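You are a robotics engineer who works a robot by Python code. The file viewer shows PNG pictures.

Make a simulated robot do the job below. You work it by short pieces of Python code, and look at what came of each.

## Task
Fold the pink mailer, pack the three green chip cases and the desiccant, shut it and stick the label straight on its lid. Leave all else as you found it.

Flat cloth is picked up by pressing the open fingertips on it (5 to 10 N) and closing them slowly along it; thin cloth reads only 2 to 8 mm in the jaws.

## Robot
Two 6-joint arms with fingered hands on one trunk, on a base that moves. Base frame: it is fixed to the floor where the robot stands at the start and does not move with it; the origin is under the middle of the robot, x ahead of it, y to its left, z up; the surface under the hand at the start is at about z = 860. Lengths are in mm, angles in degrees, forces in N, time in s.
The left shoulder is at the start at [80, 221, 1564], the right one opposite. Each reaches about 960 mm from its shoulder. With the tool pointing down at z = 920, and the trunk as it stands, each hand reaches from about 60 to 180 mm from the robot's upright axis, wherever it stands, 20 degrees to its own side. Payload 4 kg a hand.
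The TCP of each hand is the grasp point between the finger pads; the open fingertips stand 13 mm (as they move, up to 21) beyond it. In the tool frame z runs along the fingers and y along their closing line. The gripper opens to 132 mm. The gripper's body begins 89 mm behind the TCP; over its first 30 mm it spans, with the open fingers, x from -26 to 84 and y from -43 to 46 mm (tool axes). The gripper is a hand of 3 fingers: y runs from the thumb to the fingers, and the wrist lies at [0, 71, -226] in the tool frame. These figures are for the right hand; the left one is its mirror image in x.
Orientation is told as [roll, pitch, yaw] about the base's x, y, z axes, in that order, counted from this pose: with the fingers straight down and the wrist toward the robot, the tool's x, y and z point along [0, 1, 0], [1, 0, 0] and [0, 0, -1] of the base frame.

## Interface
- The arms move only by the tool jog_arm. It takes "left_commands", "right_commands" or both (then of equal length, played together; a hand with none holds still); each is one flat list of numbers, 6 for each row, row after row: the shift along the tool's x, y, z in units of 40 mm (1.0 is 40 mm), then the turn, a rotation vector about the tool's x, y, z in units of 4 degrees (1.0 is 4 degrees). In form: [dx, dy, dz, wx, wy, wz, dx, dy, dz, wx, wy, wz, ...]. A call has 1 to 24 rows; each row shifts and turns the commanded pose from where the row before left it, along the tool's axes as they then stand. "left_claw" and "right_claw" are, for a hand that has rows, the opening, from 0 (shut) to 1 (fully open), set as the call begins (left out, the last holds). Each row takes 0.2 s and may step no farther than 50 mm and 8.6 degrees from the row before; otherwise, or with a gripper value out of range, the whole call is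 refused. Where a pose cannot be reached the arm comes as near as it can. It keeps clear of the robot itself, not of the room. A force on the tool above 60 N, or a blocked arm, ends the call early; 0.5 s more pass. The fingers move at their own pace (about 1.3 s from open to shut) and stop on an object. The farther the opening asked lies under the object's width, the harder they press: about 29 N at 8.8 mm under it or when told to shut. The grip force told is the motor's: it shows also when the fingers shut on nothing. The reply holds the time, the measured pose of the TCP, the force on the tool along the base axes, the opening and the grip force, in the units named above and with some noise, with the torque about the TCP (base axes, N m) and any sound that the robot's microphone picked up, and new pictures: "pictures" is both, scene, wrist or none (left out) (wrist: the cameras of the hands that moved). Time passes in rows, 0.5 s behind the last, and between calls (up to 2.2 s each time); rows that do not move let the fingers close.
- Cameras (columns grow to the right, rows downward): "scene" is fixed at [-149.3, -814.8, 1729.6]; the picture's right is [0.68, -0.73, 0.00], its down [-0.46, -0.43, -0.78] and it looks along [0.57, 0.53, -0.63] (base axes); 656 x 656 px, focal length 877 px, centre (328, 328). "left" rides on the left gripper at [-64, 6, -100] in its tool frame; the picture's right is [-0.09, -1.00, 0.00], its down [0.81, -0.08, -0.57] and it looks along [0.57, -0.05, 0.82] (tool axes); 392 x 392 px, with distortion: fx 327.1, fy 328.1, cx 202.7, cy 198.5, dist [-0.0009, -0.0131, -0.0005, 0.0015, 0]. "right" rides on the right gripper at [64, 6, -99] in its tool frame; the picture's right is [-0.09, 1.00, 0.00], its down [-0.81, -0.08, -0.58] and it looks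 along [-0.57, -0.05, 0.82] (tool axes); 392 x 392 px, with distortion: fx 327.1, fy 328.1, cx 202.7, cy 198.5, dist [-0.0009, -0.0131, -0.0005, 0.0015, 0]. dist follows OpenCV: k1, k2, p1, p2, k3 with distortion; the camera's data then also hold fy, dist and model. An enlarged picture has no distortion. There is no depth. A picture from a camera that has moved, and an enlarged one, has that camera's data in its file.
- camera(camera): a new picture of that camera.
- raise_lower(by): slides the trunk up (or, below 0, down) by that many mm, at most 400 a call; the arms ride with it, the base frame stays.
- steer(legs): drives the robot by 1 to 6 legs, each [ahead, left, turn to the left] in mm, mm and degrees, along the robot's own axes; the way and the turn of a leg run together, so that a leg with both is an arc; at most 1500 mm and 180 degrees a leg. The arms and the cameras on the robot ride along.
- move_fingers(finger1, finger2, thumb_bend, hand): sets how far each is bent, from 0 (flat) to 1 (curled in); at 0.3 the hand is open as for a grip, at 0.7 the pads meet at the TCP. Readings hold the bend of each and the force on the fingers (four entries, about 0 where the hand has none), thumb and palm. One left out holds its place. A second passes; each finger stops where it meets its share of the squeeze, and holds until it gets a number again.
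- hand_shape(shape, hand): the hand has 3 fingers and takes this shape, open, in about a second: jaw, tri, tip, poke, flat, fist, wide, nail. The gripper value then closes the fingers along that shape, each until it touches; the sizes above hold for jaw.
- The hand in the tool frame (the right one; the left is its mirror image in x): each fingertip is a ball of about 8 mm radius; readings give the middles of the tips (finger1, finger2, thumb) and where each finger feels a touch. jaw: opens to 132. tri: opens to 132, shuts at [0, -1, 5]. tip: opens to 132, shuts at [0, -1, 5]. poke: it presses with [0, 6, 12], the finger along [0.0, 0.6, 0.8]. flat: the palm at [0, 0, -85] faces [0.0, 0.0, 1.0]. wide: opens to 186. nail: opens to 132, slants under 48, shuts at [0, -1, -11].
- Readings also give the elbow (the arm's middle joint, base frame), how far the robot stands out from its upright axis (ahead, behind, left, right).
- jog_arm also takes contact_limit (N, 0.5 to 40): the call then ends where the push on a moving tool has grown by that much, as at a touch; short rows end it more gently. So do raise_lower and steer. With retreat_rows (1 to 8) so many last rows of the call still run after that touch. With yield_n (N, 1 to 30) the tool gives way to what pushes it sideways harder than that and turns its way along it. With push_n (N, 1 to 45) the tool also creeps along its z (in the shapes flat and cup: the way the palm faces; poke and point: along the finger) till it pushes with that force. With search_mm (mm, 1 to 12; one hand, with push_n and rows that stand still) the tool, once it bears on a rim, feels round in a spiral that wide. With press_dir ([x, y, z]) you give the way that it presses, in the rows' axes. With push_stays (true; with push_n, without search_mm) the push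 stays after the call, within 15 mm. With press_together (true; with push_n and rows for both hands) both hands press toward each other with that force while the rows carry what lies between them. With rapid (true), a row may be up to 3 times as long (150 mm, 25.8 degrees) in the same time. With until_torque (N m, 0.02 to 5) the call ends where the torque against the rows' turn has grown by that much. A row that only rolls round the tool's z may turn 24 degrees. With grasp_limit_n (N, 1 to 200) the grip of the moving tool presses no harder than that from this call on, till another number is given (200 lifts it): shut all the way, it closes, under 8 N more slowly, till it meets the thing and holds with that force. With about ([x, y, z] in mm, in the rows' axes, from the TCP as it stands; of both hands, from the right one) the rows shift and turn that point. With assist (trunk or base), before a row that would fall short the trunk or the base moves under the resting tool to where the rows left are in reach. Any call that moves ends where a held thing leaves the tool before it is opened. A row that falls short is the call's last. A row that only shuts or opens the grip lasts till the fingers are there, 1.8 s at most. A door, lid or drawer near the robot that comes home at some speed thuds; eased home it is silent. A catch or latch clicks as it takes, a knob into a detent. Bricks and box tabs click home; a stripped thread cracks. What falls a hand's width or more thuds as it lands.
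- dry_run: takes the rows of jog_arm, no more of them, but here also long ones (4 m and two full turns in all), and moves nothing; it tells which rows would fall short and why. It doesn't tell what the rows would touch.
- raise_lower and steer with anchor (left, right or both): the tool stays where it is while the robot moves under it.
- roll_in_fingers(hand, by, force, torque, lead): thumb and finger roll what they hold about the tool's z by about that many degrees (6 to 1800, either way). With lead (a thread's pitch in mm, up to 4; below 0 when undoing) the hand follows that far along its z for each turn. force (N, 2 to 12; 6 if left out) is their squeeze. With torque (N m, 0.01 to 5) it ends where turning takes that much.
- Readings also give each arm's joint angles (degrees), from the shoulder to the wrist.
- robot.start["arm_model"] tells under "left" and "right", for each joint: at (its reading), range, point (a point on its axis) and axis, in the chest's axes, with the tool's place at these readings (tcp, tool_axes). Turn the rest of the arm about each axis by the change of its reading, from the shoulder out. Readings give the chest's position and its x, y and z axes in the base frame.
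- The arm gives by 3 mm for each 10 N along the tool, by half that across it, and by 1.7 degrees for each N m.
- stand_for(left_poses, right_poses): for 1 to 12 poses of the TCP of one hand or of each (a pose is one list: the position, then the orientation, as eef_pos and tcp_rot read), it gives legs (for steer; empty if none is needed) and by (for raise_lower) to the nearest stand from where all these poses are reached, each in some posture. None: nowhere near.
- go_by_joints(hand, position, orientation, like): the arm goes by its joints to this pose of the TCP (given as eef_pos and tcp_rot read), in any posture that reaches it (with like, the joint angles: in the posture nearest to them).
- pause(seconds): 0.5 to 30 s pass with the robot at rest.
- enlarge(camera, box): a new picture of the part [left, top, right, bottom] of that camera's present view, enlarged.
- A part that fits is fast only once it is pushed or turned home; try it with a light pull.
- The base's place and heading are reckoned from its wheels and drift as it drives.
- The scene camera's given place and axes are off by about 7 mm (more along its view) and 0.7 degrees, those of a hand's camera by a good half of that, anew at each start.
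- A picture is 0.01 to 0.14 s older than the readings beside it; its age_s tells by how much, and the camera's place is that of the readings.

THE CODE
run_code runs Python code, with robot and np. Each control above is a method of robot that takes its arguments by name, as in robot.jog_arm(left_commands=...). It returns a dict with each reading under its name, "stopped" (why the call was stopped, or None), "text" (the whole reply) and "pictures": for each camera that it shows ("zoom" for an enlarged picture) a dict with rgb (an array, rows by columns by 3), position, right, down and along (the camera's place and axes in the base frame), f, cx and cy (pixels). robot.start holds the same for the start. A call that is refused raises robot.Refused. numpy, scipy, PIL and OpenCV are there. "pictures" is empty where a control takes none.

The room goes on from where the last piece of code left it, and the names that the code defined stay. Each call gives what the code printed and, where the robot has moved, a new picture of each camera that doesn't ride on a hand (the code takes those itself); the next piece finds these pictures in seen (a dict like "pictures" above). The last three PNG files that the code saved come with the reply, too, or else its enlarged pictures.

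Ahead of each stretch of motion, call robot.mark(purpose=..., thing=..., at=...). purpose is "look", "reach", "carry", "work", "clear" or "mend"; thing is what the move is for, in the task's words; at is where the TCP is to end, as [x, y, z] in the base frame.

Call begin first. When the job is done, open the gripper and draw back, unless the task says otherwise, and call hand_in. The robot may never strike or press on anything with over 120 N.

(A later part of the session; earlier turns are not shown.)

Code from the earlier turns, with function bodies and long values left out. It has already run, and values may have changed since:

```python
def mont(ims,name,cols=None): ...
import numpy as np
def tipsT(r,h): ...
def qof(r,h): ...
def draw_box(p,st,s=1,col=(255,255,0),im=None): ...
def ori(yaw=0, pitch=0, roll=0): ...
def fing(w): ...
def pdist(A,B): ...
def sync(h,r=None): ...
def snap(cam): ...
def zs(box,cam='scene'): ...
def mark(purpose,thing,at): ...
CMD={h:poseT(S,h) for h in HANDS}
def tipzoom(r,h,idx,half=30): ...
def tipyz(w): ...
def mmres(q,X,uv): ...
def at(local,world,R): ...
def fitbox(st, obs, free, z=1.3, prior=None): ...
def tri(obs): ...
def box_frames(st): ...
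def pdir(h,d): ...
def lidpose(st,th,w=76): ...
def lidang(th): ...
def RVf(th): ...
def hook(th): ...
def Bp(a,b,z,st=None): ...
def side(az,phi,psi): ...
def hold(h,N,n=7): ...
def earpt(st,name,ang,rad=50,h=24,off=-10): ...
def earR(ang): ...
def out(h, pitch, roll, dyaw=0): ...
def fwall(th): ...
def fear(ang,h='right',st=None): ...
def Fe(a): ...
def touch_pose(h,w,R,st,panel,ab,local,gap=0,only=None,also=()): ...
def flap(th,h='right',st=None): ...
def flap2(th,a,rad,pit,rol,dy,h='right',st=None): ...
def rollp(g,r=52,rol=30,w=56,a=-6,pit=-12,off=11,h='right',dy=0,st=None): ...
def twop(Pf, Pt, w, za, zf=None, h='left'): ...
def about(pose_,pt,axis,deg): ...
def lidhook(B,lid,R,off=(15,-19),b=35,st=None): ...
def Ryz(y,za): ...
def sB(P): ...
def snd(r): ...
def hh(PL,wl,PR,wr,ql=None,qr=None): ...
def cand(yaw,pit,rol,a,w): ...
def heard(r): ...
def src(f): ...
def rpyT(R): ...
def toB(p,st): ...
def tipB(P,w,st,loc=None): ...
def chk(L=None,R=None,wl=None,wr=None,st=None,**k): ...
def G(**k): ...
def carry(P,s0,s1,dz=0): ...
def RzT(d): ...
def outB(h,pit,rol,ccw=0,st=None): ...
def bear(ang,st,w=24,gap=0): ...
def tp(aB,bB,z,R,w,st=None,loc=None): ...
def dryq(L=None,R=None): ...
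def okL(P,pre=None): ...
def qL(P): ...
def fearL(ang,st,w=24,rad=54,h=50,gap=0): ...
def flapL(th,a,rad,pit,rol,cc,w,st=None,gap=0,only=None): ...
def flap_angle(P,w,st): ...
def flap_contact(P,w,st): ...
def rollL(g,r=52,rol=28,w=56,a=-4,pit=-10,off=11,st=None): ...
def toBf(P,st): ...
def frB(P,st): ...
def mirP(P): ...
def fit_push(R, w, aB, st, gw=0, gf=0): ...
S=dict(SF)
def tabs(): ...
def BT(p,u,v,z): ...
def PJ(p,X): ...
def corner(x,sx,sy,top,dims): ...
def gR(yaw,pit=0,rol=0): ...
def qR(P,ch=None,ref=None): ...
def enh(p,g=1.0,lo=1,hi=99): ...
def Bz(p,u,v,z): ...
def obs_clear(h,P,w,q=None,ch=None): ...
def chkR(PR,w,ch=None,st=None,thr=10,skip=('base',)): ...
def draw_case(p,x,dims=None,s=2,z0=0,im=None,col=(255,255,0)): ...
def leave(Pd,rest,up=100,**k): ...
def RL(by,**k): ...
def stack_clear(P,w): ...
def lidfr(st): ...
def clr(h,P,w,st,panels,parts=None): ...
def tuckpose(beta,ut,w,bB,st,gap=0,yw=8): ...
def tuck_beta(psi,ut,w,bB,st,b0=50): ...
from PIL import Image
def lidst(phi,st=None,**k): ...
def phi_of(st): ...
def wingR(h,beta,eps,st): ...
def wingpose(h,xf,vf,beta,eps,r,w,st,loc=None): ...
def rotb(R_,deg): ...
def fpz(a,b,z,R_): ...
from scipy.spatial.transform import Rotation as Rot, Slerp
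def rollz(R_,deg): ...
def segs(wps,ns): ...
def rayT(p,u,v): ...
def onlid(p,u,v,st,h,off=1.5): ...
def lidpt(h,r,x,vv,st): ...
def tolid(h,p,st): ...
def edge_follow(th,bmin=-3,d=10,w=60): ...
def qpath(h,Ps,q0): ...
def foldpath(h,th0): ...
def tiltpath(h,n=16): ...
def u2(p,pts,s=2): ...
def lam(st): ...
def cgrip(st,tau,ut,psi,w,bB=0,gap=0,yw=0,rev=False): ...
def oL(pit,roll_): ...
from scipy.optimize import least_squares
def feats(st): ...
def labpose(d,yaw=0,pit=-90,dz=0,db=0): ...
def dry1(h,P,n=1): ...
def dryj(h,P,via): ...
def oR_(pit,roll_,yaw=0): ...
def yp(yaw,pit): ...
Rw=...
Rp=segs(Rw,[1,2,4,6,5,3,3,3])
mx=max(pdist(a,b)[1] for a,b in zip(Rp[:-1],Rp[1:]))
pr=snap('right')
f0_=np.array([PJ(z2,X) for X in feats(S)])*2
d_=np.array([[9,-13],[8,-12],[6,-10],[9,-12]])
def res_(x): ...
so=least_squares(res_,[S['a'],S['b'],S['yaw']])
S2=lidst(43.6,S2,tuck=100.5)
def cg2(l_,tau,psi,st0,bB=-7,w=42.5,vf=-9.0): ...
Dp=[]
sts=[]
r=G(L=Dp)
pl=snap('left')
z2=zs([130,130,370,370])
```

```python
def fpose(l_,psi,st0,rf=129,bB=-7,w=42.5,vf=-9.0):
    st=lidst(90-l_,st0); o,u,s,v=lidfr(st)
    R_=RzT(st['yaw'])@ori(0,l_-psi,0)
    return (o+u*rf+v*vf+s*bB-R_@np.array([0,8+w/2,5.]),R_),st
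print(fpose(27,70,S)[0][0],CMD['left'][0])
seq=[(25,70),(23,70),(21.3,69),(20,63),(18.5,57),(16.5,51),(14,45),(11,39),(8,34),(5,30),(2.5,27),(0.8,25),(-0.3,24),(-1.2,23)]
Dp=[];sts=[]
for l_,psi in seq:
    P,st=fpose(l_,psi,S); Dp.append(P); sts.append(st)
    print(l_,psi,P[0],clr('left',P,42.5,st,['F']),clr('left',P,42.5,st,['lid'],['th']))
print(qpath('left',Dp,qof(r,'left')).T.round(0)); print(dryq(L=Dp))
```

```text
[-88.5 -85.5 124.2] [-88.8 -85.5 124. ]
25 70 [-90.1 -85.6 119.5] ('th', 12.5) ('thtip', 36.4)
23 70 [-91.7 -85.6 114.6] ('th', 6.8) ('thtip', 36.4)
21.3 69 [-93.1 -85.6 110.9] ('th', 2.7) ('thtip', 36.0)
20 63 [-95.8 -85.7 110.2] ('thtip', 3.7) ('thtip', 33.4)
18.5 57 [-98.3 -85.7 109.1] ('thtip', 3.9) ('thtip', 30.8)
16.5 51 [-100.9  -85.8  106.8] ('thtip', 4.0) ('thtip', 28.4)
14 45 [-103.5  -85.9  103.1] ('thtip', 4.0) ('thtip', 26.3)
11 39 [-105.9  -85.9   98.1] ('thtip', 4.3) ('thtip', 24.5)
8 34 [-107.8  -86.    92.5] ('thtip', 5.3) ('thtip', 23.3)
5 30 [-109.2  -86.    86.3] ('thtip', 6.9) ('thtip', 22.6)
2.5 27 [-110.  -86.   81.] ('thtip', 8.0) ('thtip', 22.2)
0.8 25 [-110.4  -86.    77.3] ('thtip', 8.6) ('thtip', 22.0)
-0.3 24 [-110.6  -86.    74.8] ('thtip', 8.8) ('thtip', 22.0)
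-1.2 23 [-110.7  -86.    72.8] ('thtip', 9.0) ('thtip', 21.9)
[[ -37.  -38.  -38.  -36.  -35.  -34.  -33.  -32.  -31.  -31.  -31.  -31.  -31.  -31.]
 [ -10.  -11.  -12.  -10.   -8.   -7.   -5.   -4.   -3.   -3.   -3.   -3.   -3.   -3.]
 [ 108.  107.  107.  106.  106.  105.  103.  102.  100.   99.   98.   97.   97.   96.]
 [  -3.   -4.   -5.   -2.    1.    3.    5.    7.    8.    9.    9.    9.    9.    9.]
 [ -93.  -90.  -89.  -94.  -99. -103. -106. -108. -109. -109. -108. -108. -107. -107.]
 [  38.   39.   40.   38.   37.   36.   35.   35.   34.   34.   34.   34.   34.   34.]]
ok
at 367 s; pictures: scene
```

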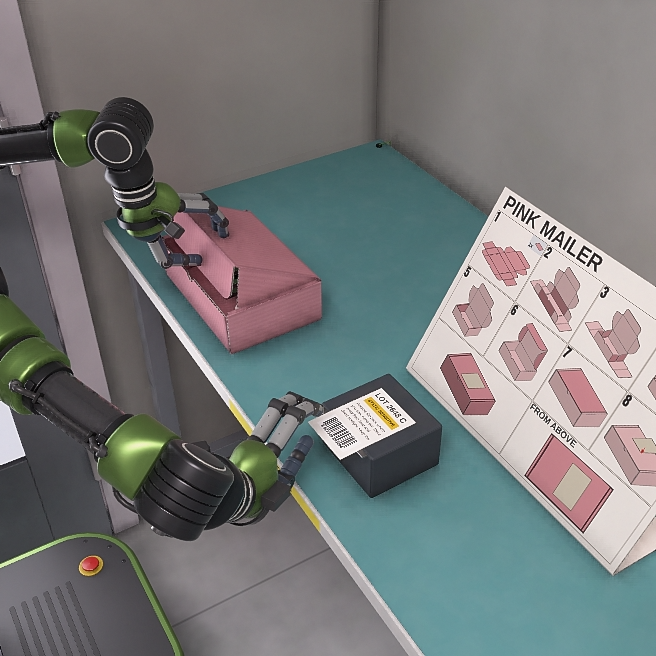

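```python
seq=[(25,70),(23,70),(21.5,68),(20.3,61),(19,55),(17,49),(14.5,43),(11.5,37),(8,33),(5,29),(2.5,26.5),(0.8,25),(-0.3,24),(-1.2,23)]
Dp=[fpose(l_,psi,S)[0] for l_,psi in seq]
print(dryq(L=Dp))
mark('work','shut the pink mailer lid',Dp[-1][0])
r=G(L=Dp,contact_limit=15)
S.update(lidst(91,S,tuck=88))
print([tolid('left',t,S) for t in tipsT(r,'left')],tipsT(r,'left'))
pl=snap('left')
mont([draw_box(pl,S,3)],'h.png')
z2=zs([130,150,370,390]); draw_box(z2,S,2).save('b.png'); Image.fromarray(z2['rgb']).resize((1312,1312)).save('b0.png')
```

```text
ok
STOPPED stopped in row 9 (left hand): the held thing left the tool; the commanded pose is now the measured one
t 368.8 stopped: stopped in row 9 (left hand): the held thing left the tool; the commanded pose is now the measured one {}
  left p [-99.5 -86.3 107.6] rpy [ -0.1 -30.8   1.2] dcmd [11.2 -0.3 34.8] [ 0.1 -6.6 -0.1] F [-0.3  0.2  0. ] M [ 0. -0. -0.] w 42.1 gf 0.1 ff [0.0, 0.1, 0.1, 0.0, 0.0, 0.0] q [ -32.   -5.  104.    5. -106.   35.]
  right p [-145.4 -498.3  120.4] rpy [ -2.3 -81.6  30.9] dcmd [-2.4 -1.3  0.4] [-0.5  0.2 -0.3] F [-0.1  0.1 -0.4] M [ 0. -0.  0.] w 35.7 gf 0.0 ff [0.1, 0.0, 0.0, 0.0, 0.0, 0.0] q [  66.  -13.   92.   42.  -85. -101.]
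  extra {"left joints allow a turn about the tool's z of": [210.0, -120.0], 'stopped in row 9 (left hand)': 'the held thing left the tool; the commanded pose is now the measured one'}
HEARD ['stopped in row 9 (left hand): the held thing left the tool; the commanded pose is now the measured one']
[array([ 118.7, -129.8,  -46.5]), array([ 117.6, -106.3,  -45.6]), array([ 170.3, -118.2,  -17.5])] [[ -72.   -97.5  118.4]
 [ -71.5  -73.9  117.4]
 [-123.4  -87.    88.4]]
at 369 s; pictures: scene, h.png, b.png, b0.png
```

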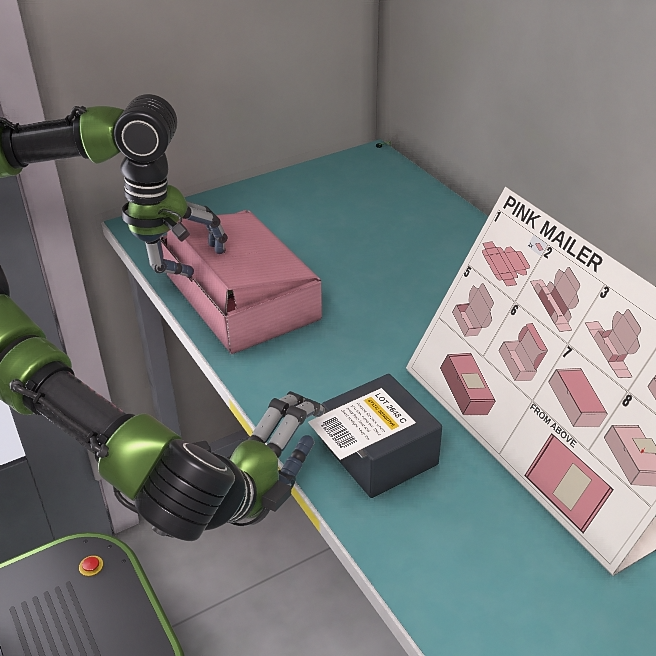

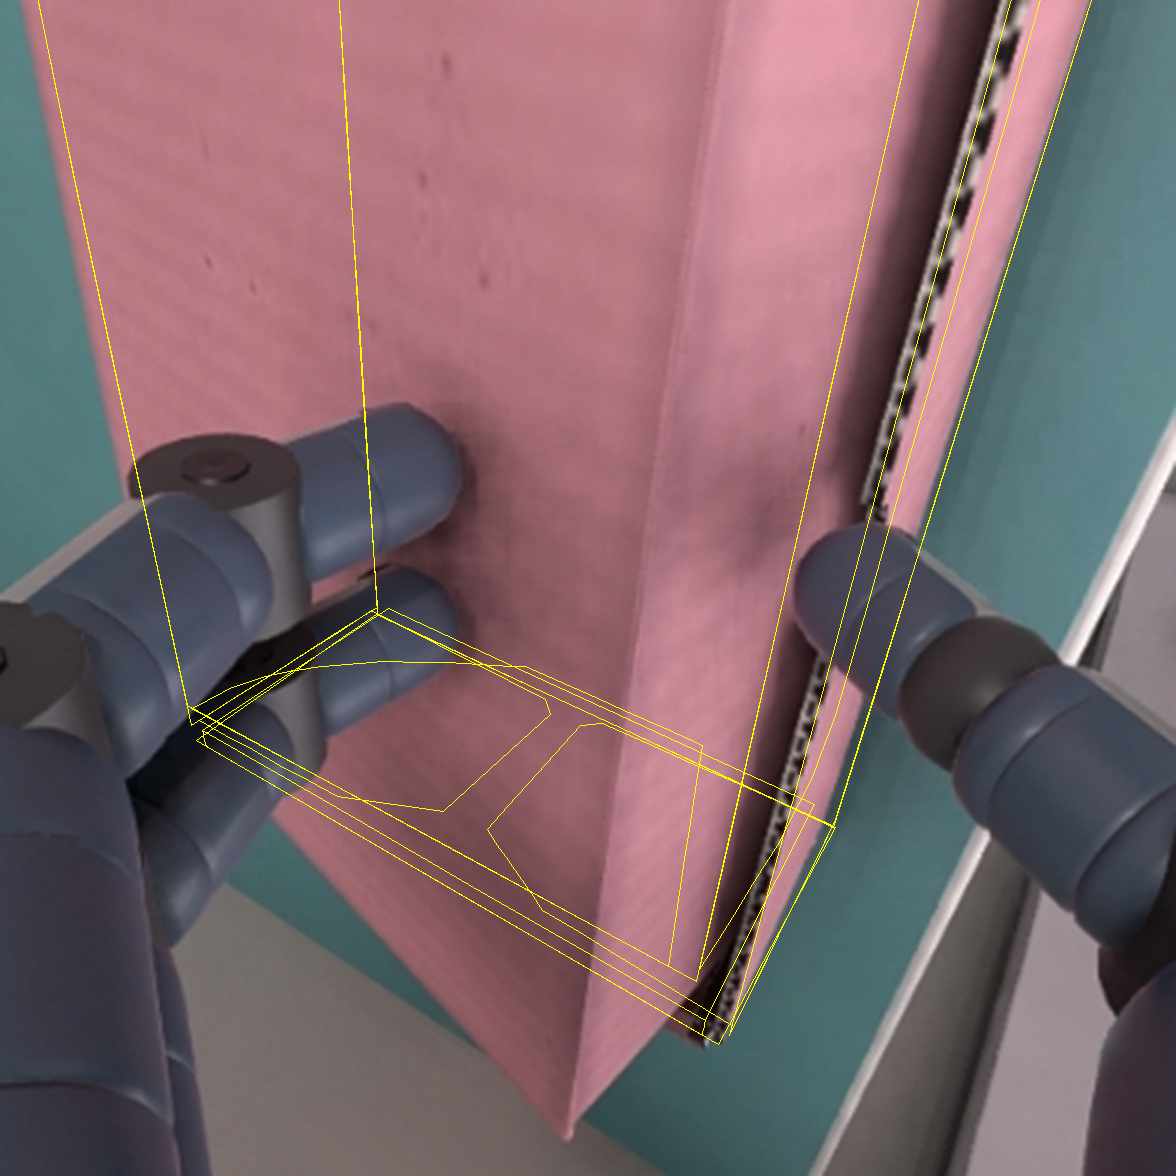

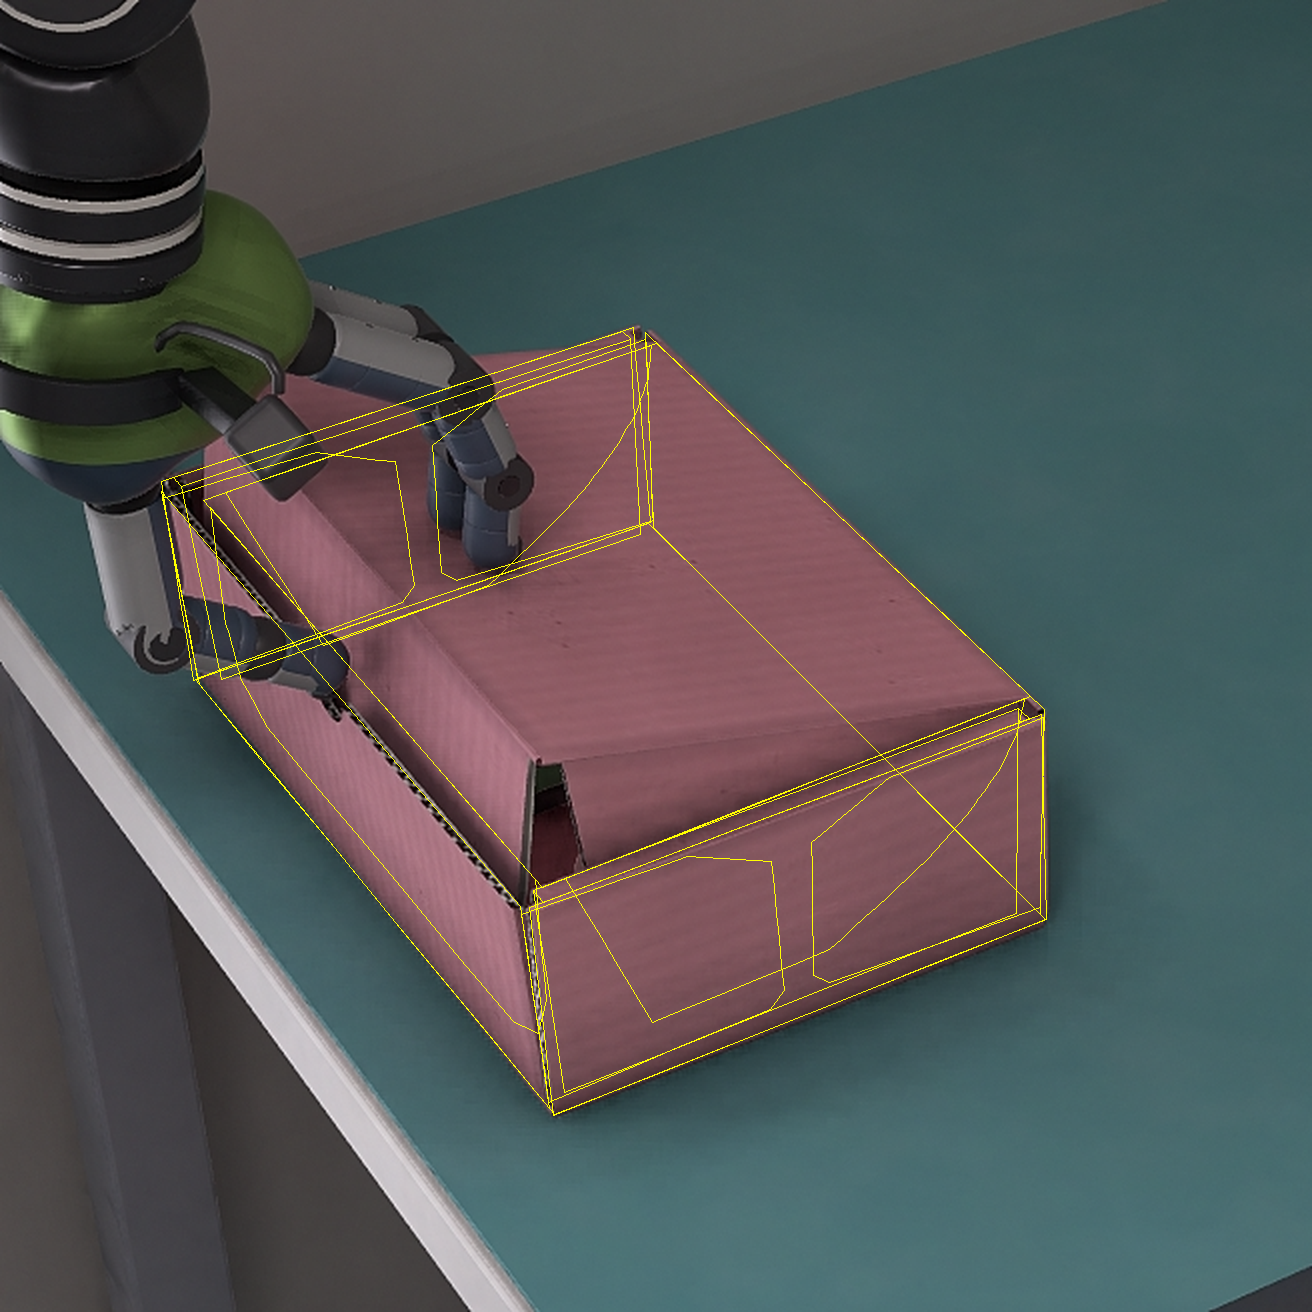

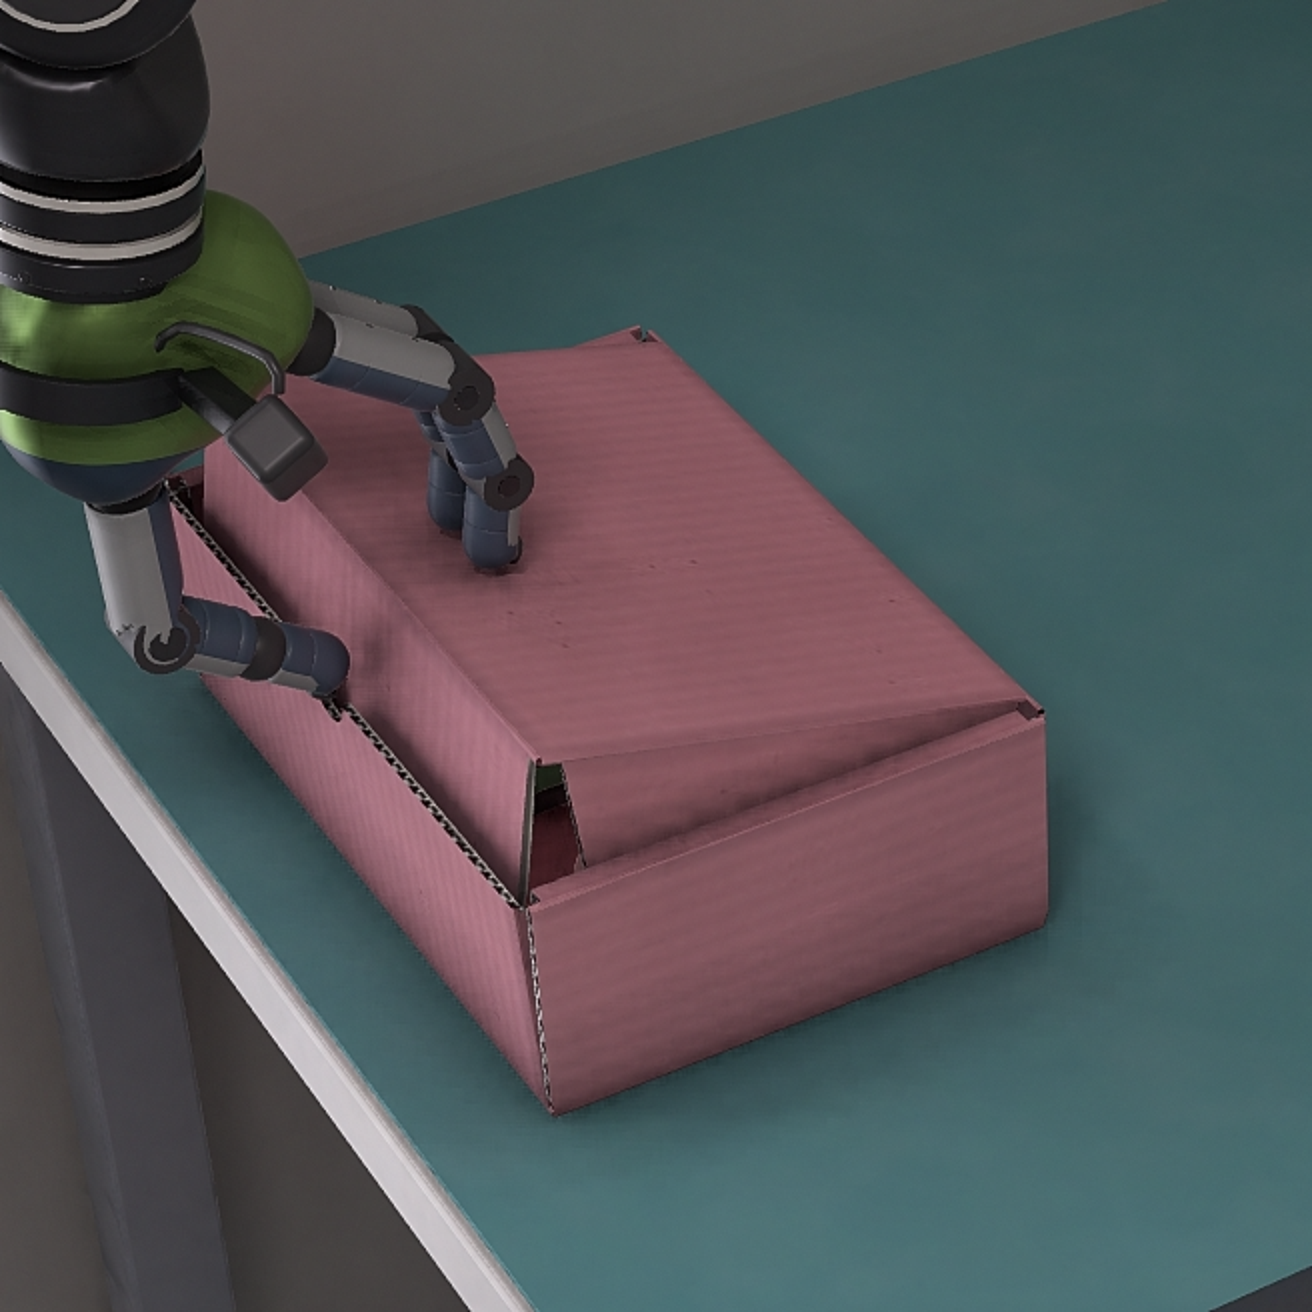

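```python
sync('left')
seq=[(14,42),(11.5,37),(8,33),(5,29),(2.5,26.5),(0.8,25),(-0.3,24),(-1.2,23)]
Dp=[fpose(l_,psi,S)[0] for l_,psi in seq]
print(dryq(L=Dp))
mark('work','press the pink mailer lid home',Dp[-1][0])
r=G(L=Dp,contact_limit=15)
print([tolid('left',t,S) for t in tipsT(r,'left')],tipsT(r,'left'))
pl=snap('left')
mont([Image.fromarray(pl['rgb']).resize((1176,1176))],'h.png')
z2=zs([130,150,370,390]); draw_box(z2,S,2).save('b.png'); Image.fromarray(z2['rgb']).resize((1312,1312)).save('b0.png')
```

```text
ok
t 371.2 stopped: None {}
  left p [-111.3  -85.8   73.2] rpy [ -0.1 -24.6   1.3] dcmd [-0.6  0.2  0.4] [-0.1 -0.4  0. ] F [-1.9 -0.   6.9] M [ 0.1 -0.2  0. ] w 42.2 gf 0.2 ff [1.8, 5.3, 0.1, 0.0, 0.1, 0.0] q [ -31.   -4.   98.    9. -107.   34.]
  right p [-145.8 -498.5  120.4] rpy [ -2.3 -81.6  31. ] dcmd [-2.8 -1.5  0.4] [-0.5  0.2 -0.2] F [ 0.3  0.2 -0.2] M [0. 0. 0.] w 35.7 gf 0.0 ff [0.0, 0.0, 0.0, 0.1, 0.1, 0.0] q [  66.  -13.   92.   42.  -85. -101.]
  extra {'left_touch': [[-11.2, 29.1, 14.1], [11.9, 28.6, 14.2], None], "left joints allow a turn about the tool's z of": [210.0, -120.0]}
[array([ 130.1, -129.1,   -9.3]), array([ 130.9, -106. ,   -8.8]), array([ 184.6, -117.6,   14. ])] [[ -82.8  -97.    81. ]
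 [ -84.2  -73.9   80.4]
 [-137.1  -86.7   56.7]]
at 371 s; pictures: scene, h.png, b.png, b0.png
```

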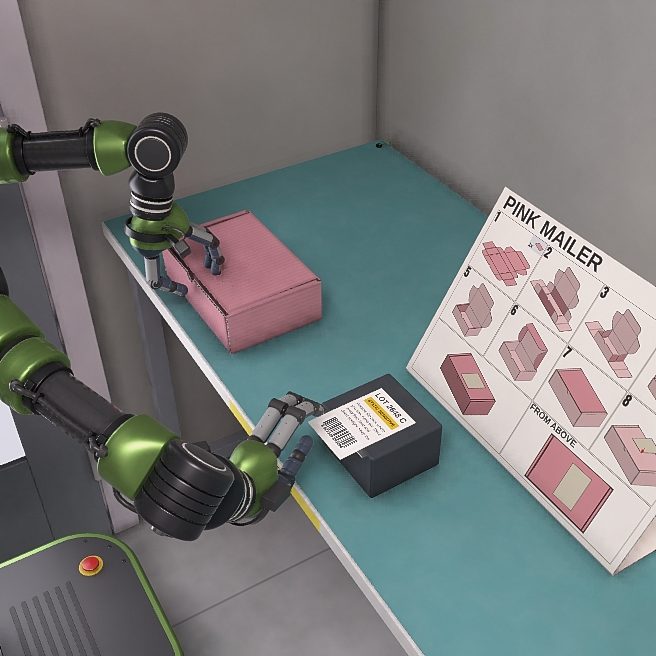

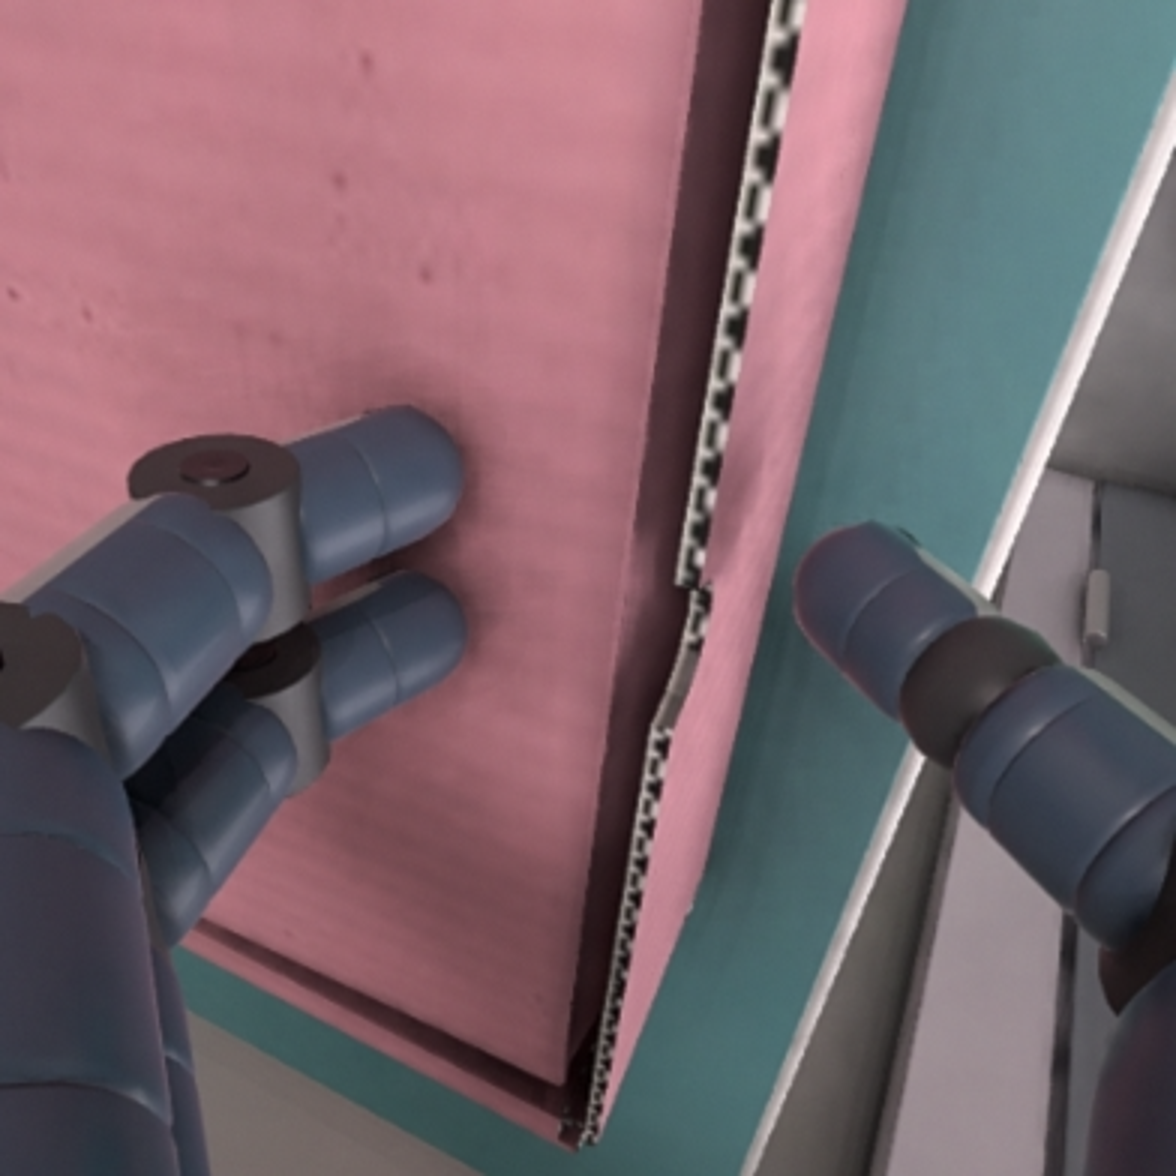

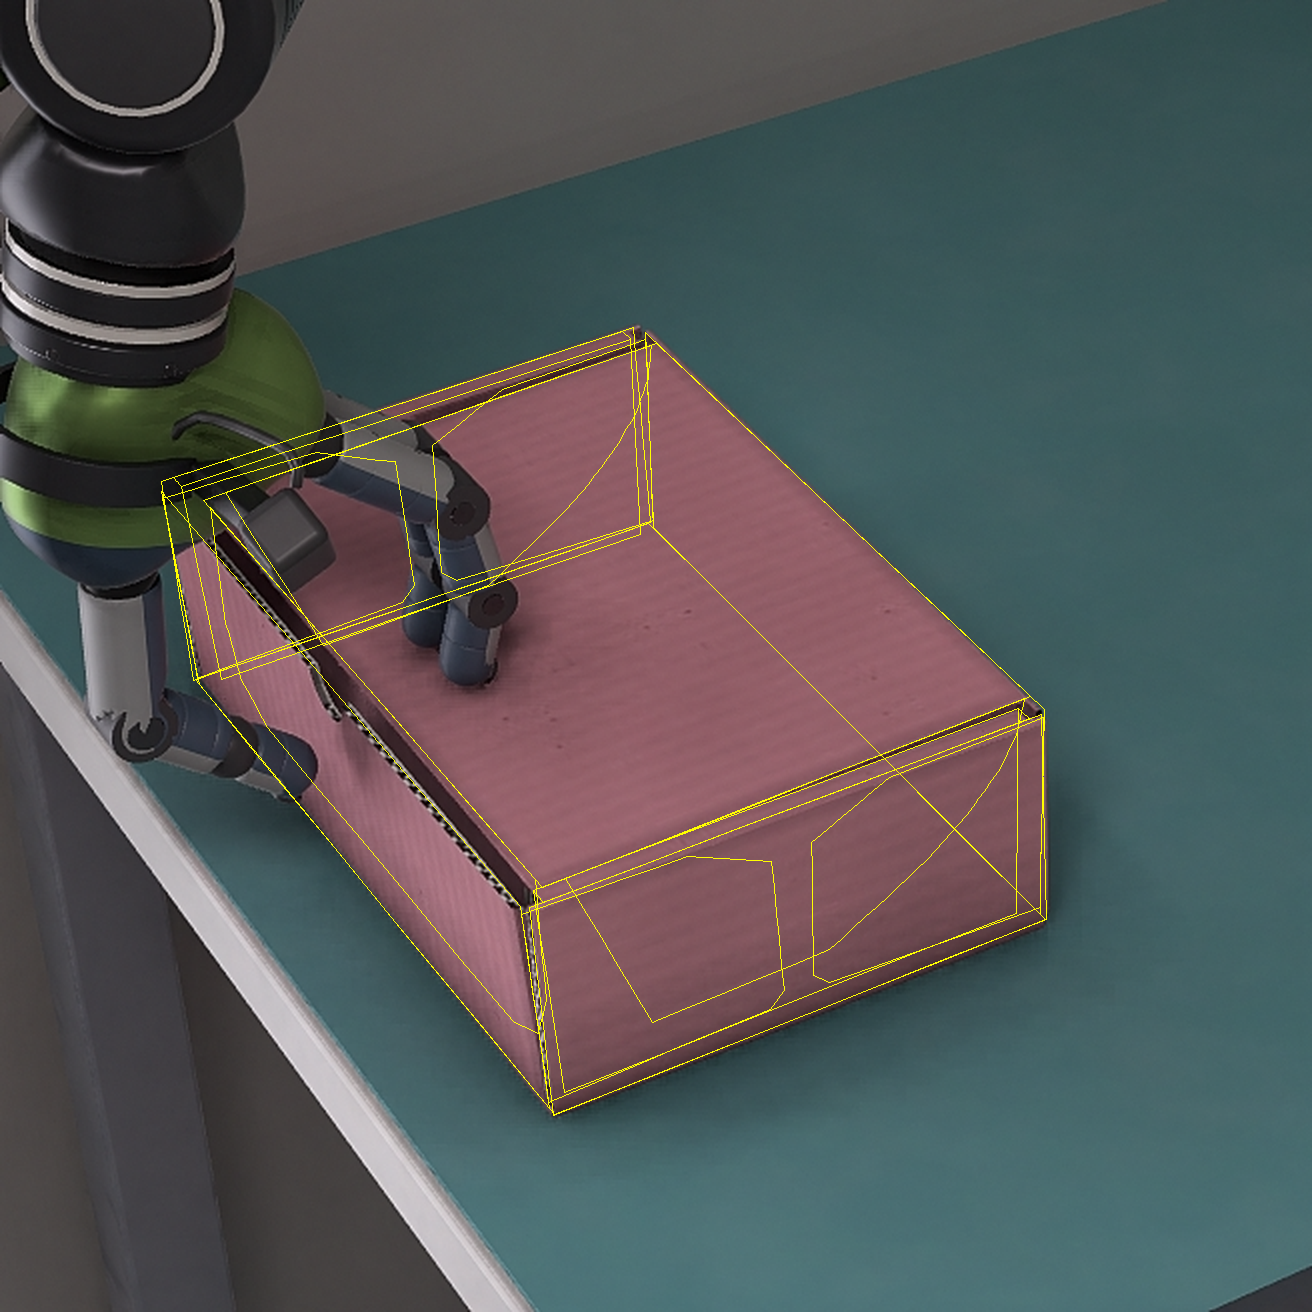

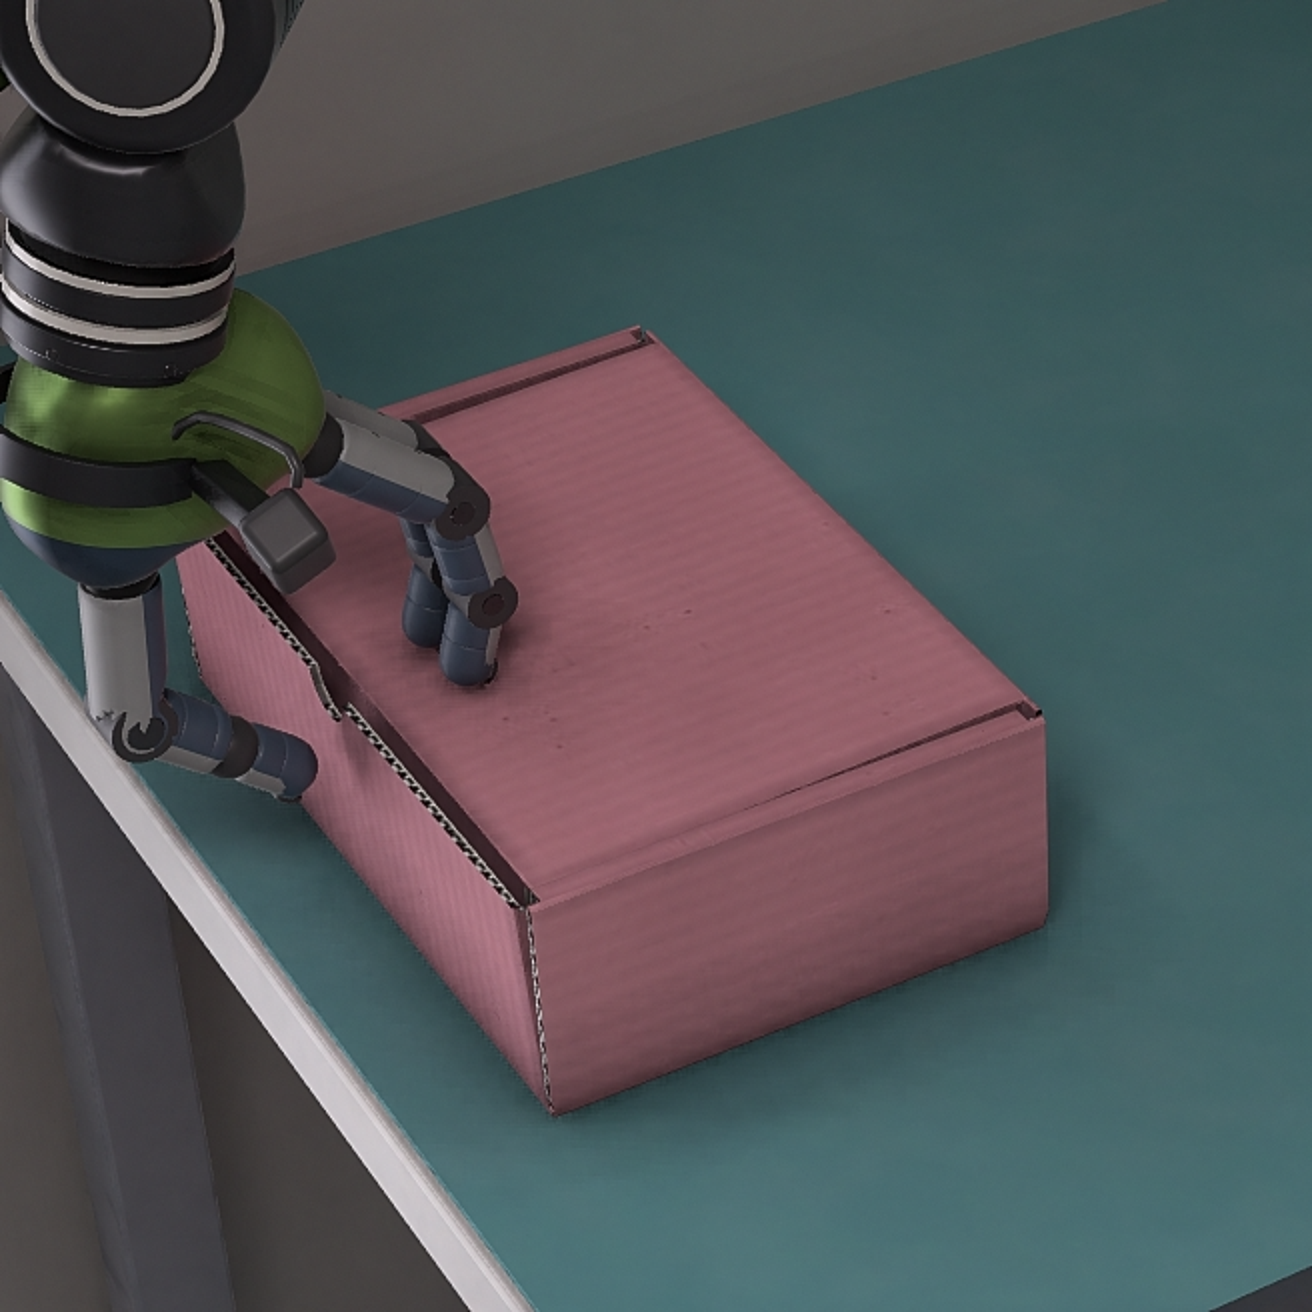

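```python
pr=snap('right')
c1=zs([120,260,240,380],'right'); c2=zs([70,50,290,270],'right'); c3=zs([215,280,295,360],'right')
mont([Image.fromarray(c['rgb']).resize((784,784),Image.BICUBIC) for c in (c1,c3)],'c.png')
Image.fromarray(c2['rgb']).resize((1176,1176),Image.BICUBIC).save('l.png')
z3=zs([290,360,450,520]); Image.fromarray(z3['rgb']).resize((1312,1312),Image.BICUBIC).save('ls.png')
```

```text
at 371 s; pictures: c.png, l.png, ls.png
```

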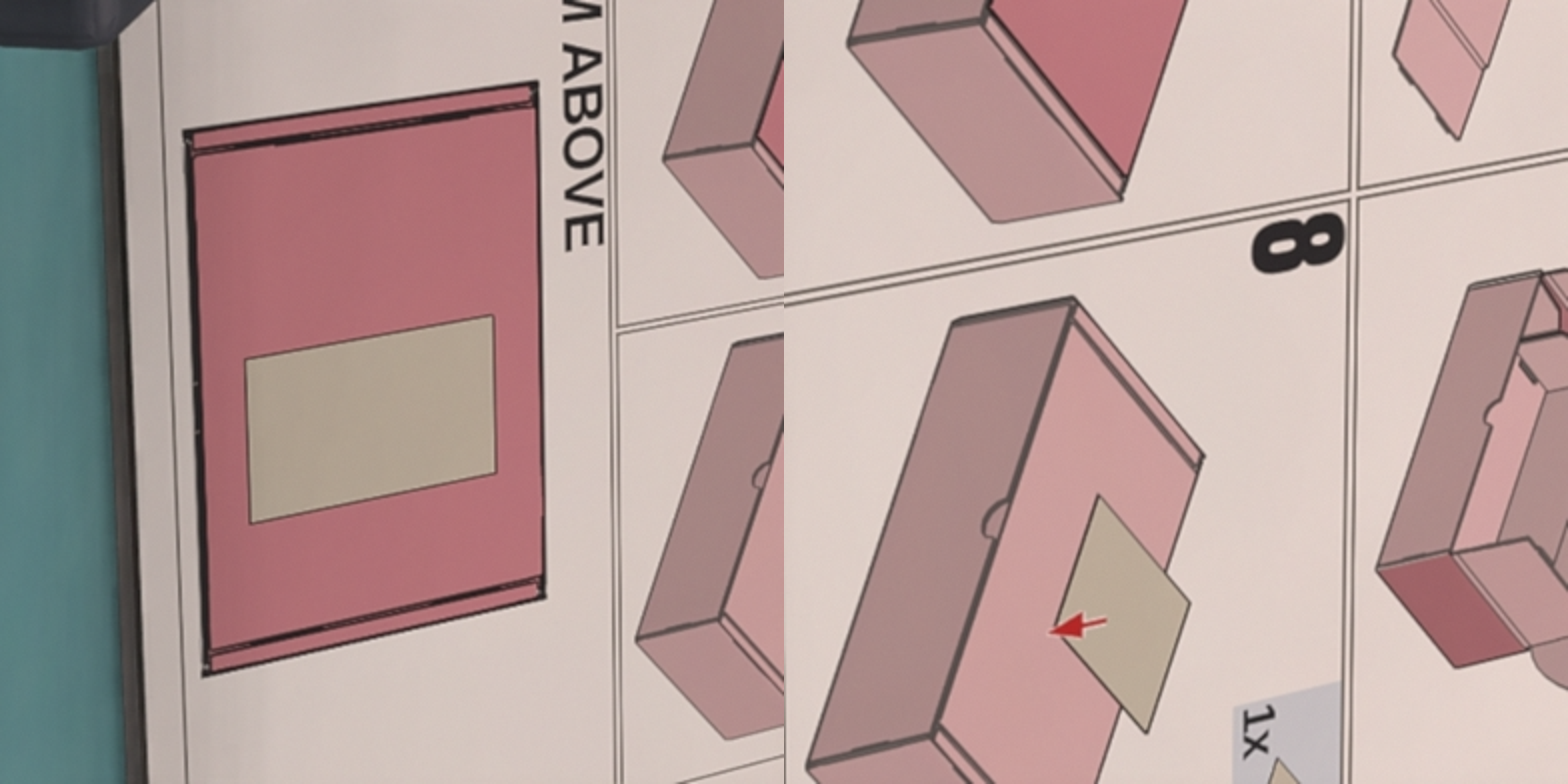

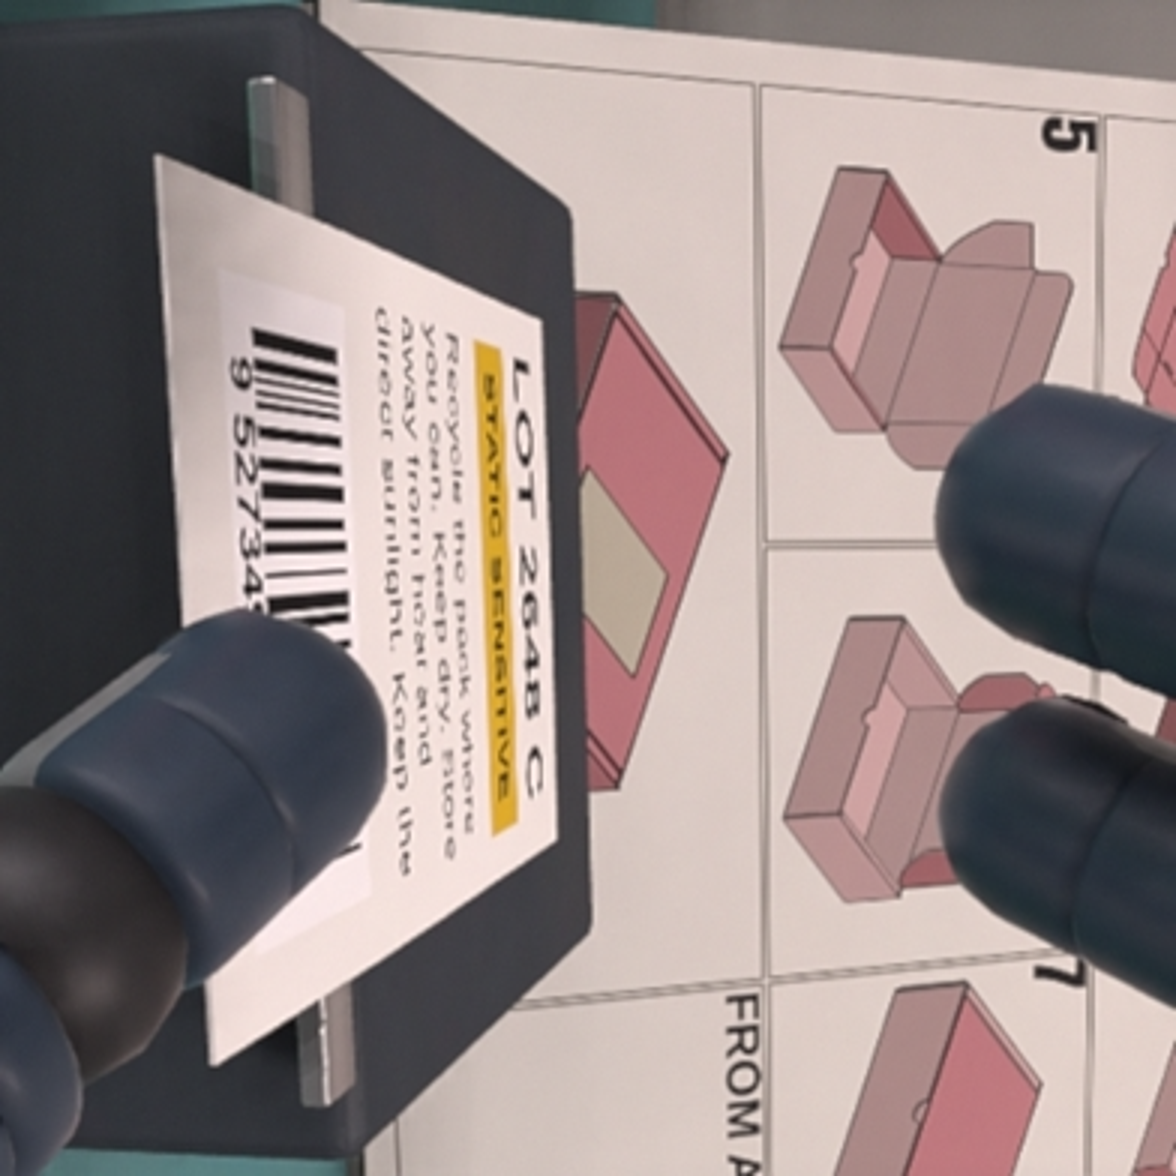

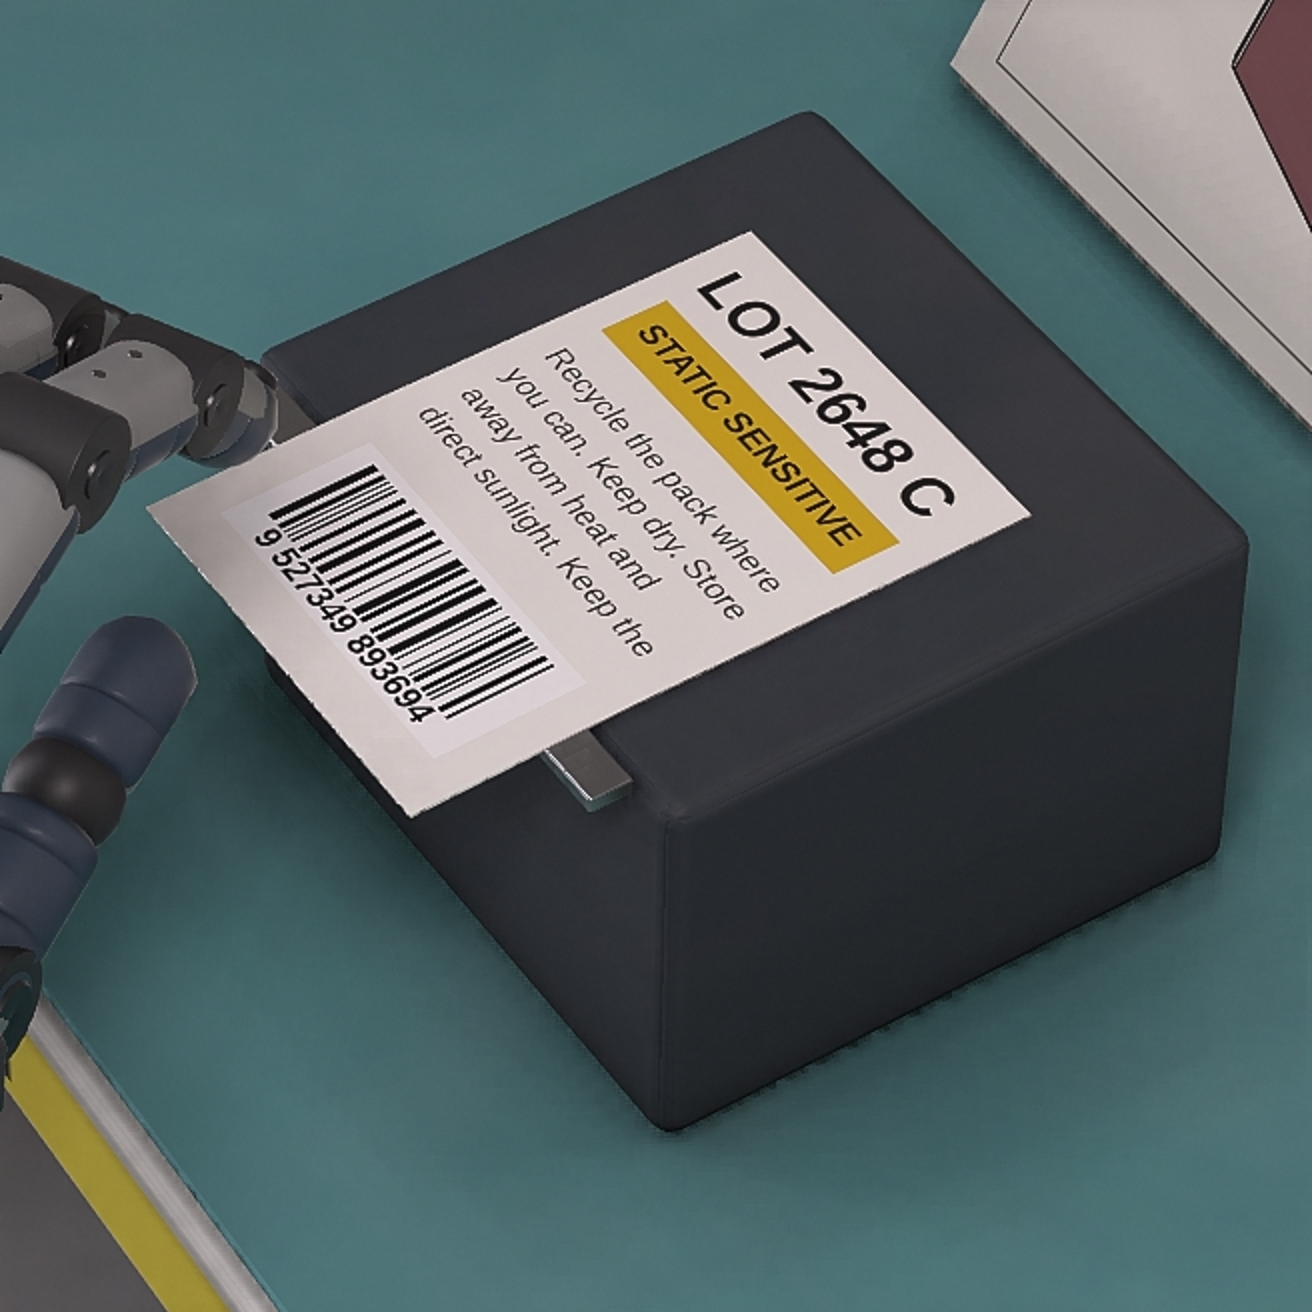

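```python
import cv2
srcp=np.float32([[184,130],[538,81],[546,598],[203,677]]) # front-left, back-left, back-right, front-right (outer box)
dstp=np.float32([[-81.5,125],[81.5,125],[81.5,-125],[-81.5,-125]])
Hm=cv2.getPerspectiveTransform(srcp,dstp)
lp=cv2.perspectiveTransform(np.float32([[[245,359],[493,315],[497,472],[250,524],[197,384],[198,432]]]),Hm)[0]
print(lp, lp[:4].mean(0))
hp=np.array([[155,153],[541,320],[557,841],[213,1066]])/3; sp=np.array([[146,508],[751,231],[1031,516],[412,818]])/2
def tri2(p1,uv1,p2,uv2):
    A,d=rayT(p1,*uv1); B,e=rayT(p2,*uv2)
    t=np.linalg.lstsq(np.column_stack([d,-e]),B-A,rcond=None)[0]; return A+t[0]*d,B+t[1]*e
for a,b in zip(hp,sp): print(tri2(c2,a,z3,b), np.array(BT(z3,*b,72)))
print('bar',tri2(c2,np.array([326,1103])/3,z3,np.array([591,798])/2))
# PnP of the label in the hand camera alone
def labcorners(x,L=115,W=76):
    R_=Rot.from_euler('ZYX',x[3:6],degrees=True).as_matrix()
    return np.array([x[:3]+R_@np.array([sa*L/2,sb*W/2,0]) for sa,sb in ((-1,1),(1,1),(1,-1),(-1,-1))])
for L_,W_ in ((115,76),(114,76),(113,75)):
    so=least_squares(lambda x:(np.array([PJ(c2,X) for X in labcorners(x,L_,W_)])-hp).ravel(),[-59,-487,72,2,0,0]); print(L_,W_,so.x,so.fun)
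    so=least_squares(lambda x:(np.array([PJ(c2,X) for X in labcorners(np.r_[x,0,0],L_,W_)])-hp).ravel(),[-59,-487,72,2]); print('  flat',so.x,so.fun)
```

```text
[[-58.1  17.9]
 [ 57.7  17.8]
 [ 58.2 -58. ]
 [-58.2 -58.5]
 [-79.7  10.4]
 [-80.  -11.5]] [ -0.1 -20.2]
(array([-118.7, -451.4,   72.1]), array([-118.6, -451.2,   72.3])) [-118.5 -450.9   72. ]
(array([  -4.9, -448.9,   74.4]), array([  -4.9, -449.3,   74. ])) [  -3.7 -447.5   72. ]
(array([  -3.6, -525.8,   74.8]), array([  -3.7, -526.1,   74.5])) [  -2.2 -524.1   72. ]
(array([-117.4, -529. ,   72.9]), array([-117.2, -528.7,   73.3])) [-116.5 -527.7   72. ]
bar (array([ -92.9, -539.8,   73.2]), array([ -92.5, -539.4,   73.6]))
115 76 [ -63.6 -488.8   74.6    1.4   -0.5   -0.3] [ 0.1 -0.1 -0.1  0.5  0.2 -0.5 -0.1  0.2]
  flat [ -64.2 -488.8   74.5    1.5] [ 1.6 -0.7 -1.4  0.1 -1.8 -0.6  0.1  1. ]
114 76 [ -64.  -488.8   74.7    1.4   -0.7   -0.3] [ 0.1 -0.  -0.2  0.2  0.2 -0.2 -0.1  0.1]
  flat [ -64.7 -488.8   74.6    1.5] [ 1.8 -0.8 -1.8 -0.2 -2.2 -0.2  0.4  1. ]
113 75 [ -66.4 -488.8   75.5    1.4   -0.6   -0.3] [ 0.1 -0.1 -0.2  0.3  0.2 -0.4 -0.1  0.1]
  flat [ -67.  -488.8   75.5    1.5] [ 1.7 -0.7 -1.6 -0.1 -2.  -0.4  0.2  1. ]
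at 371 s; pictures: none, as the robot has not moved
```

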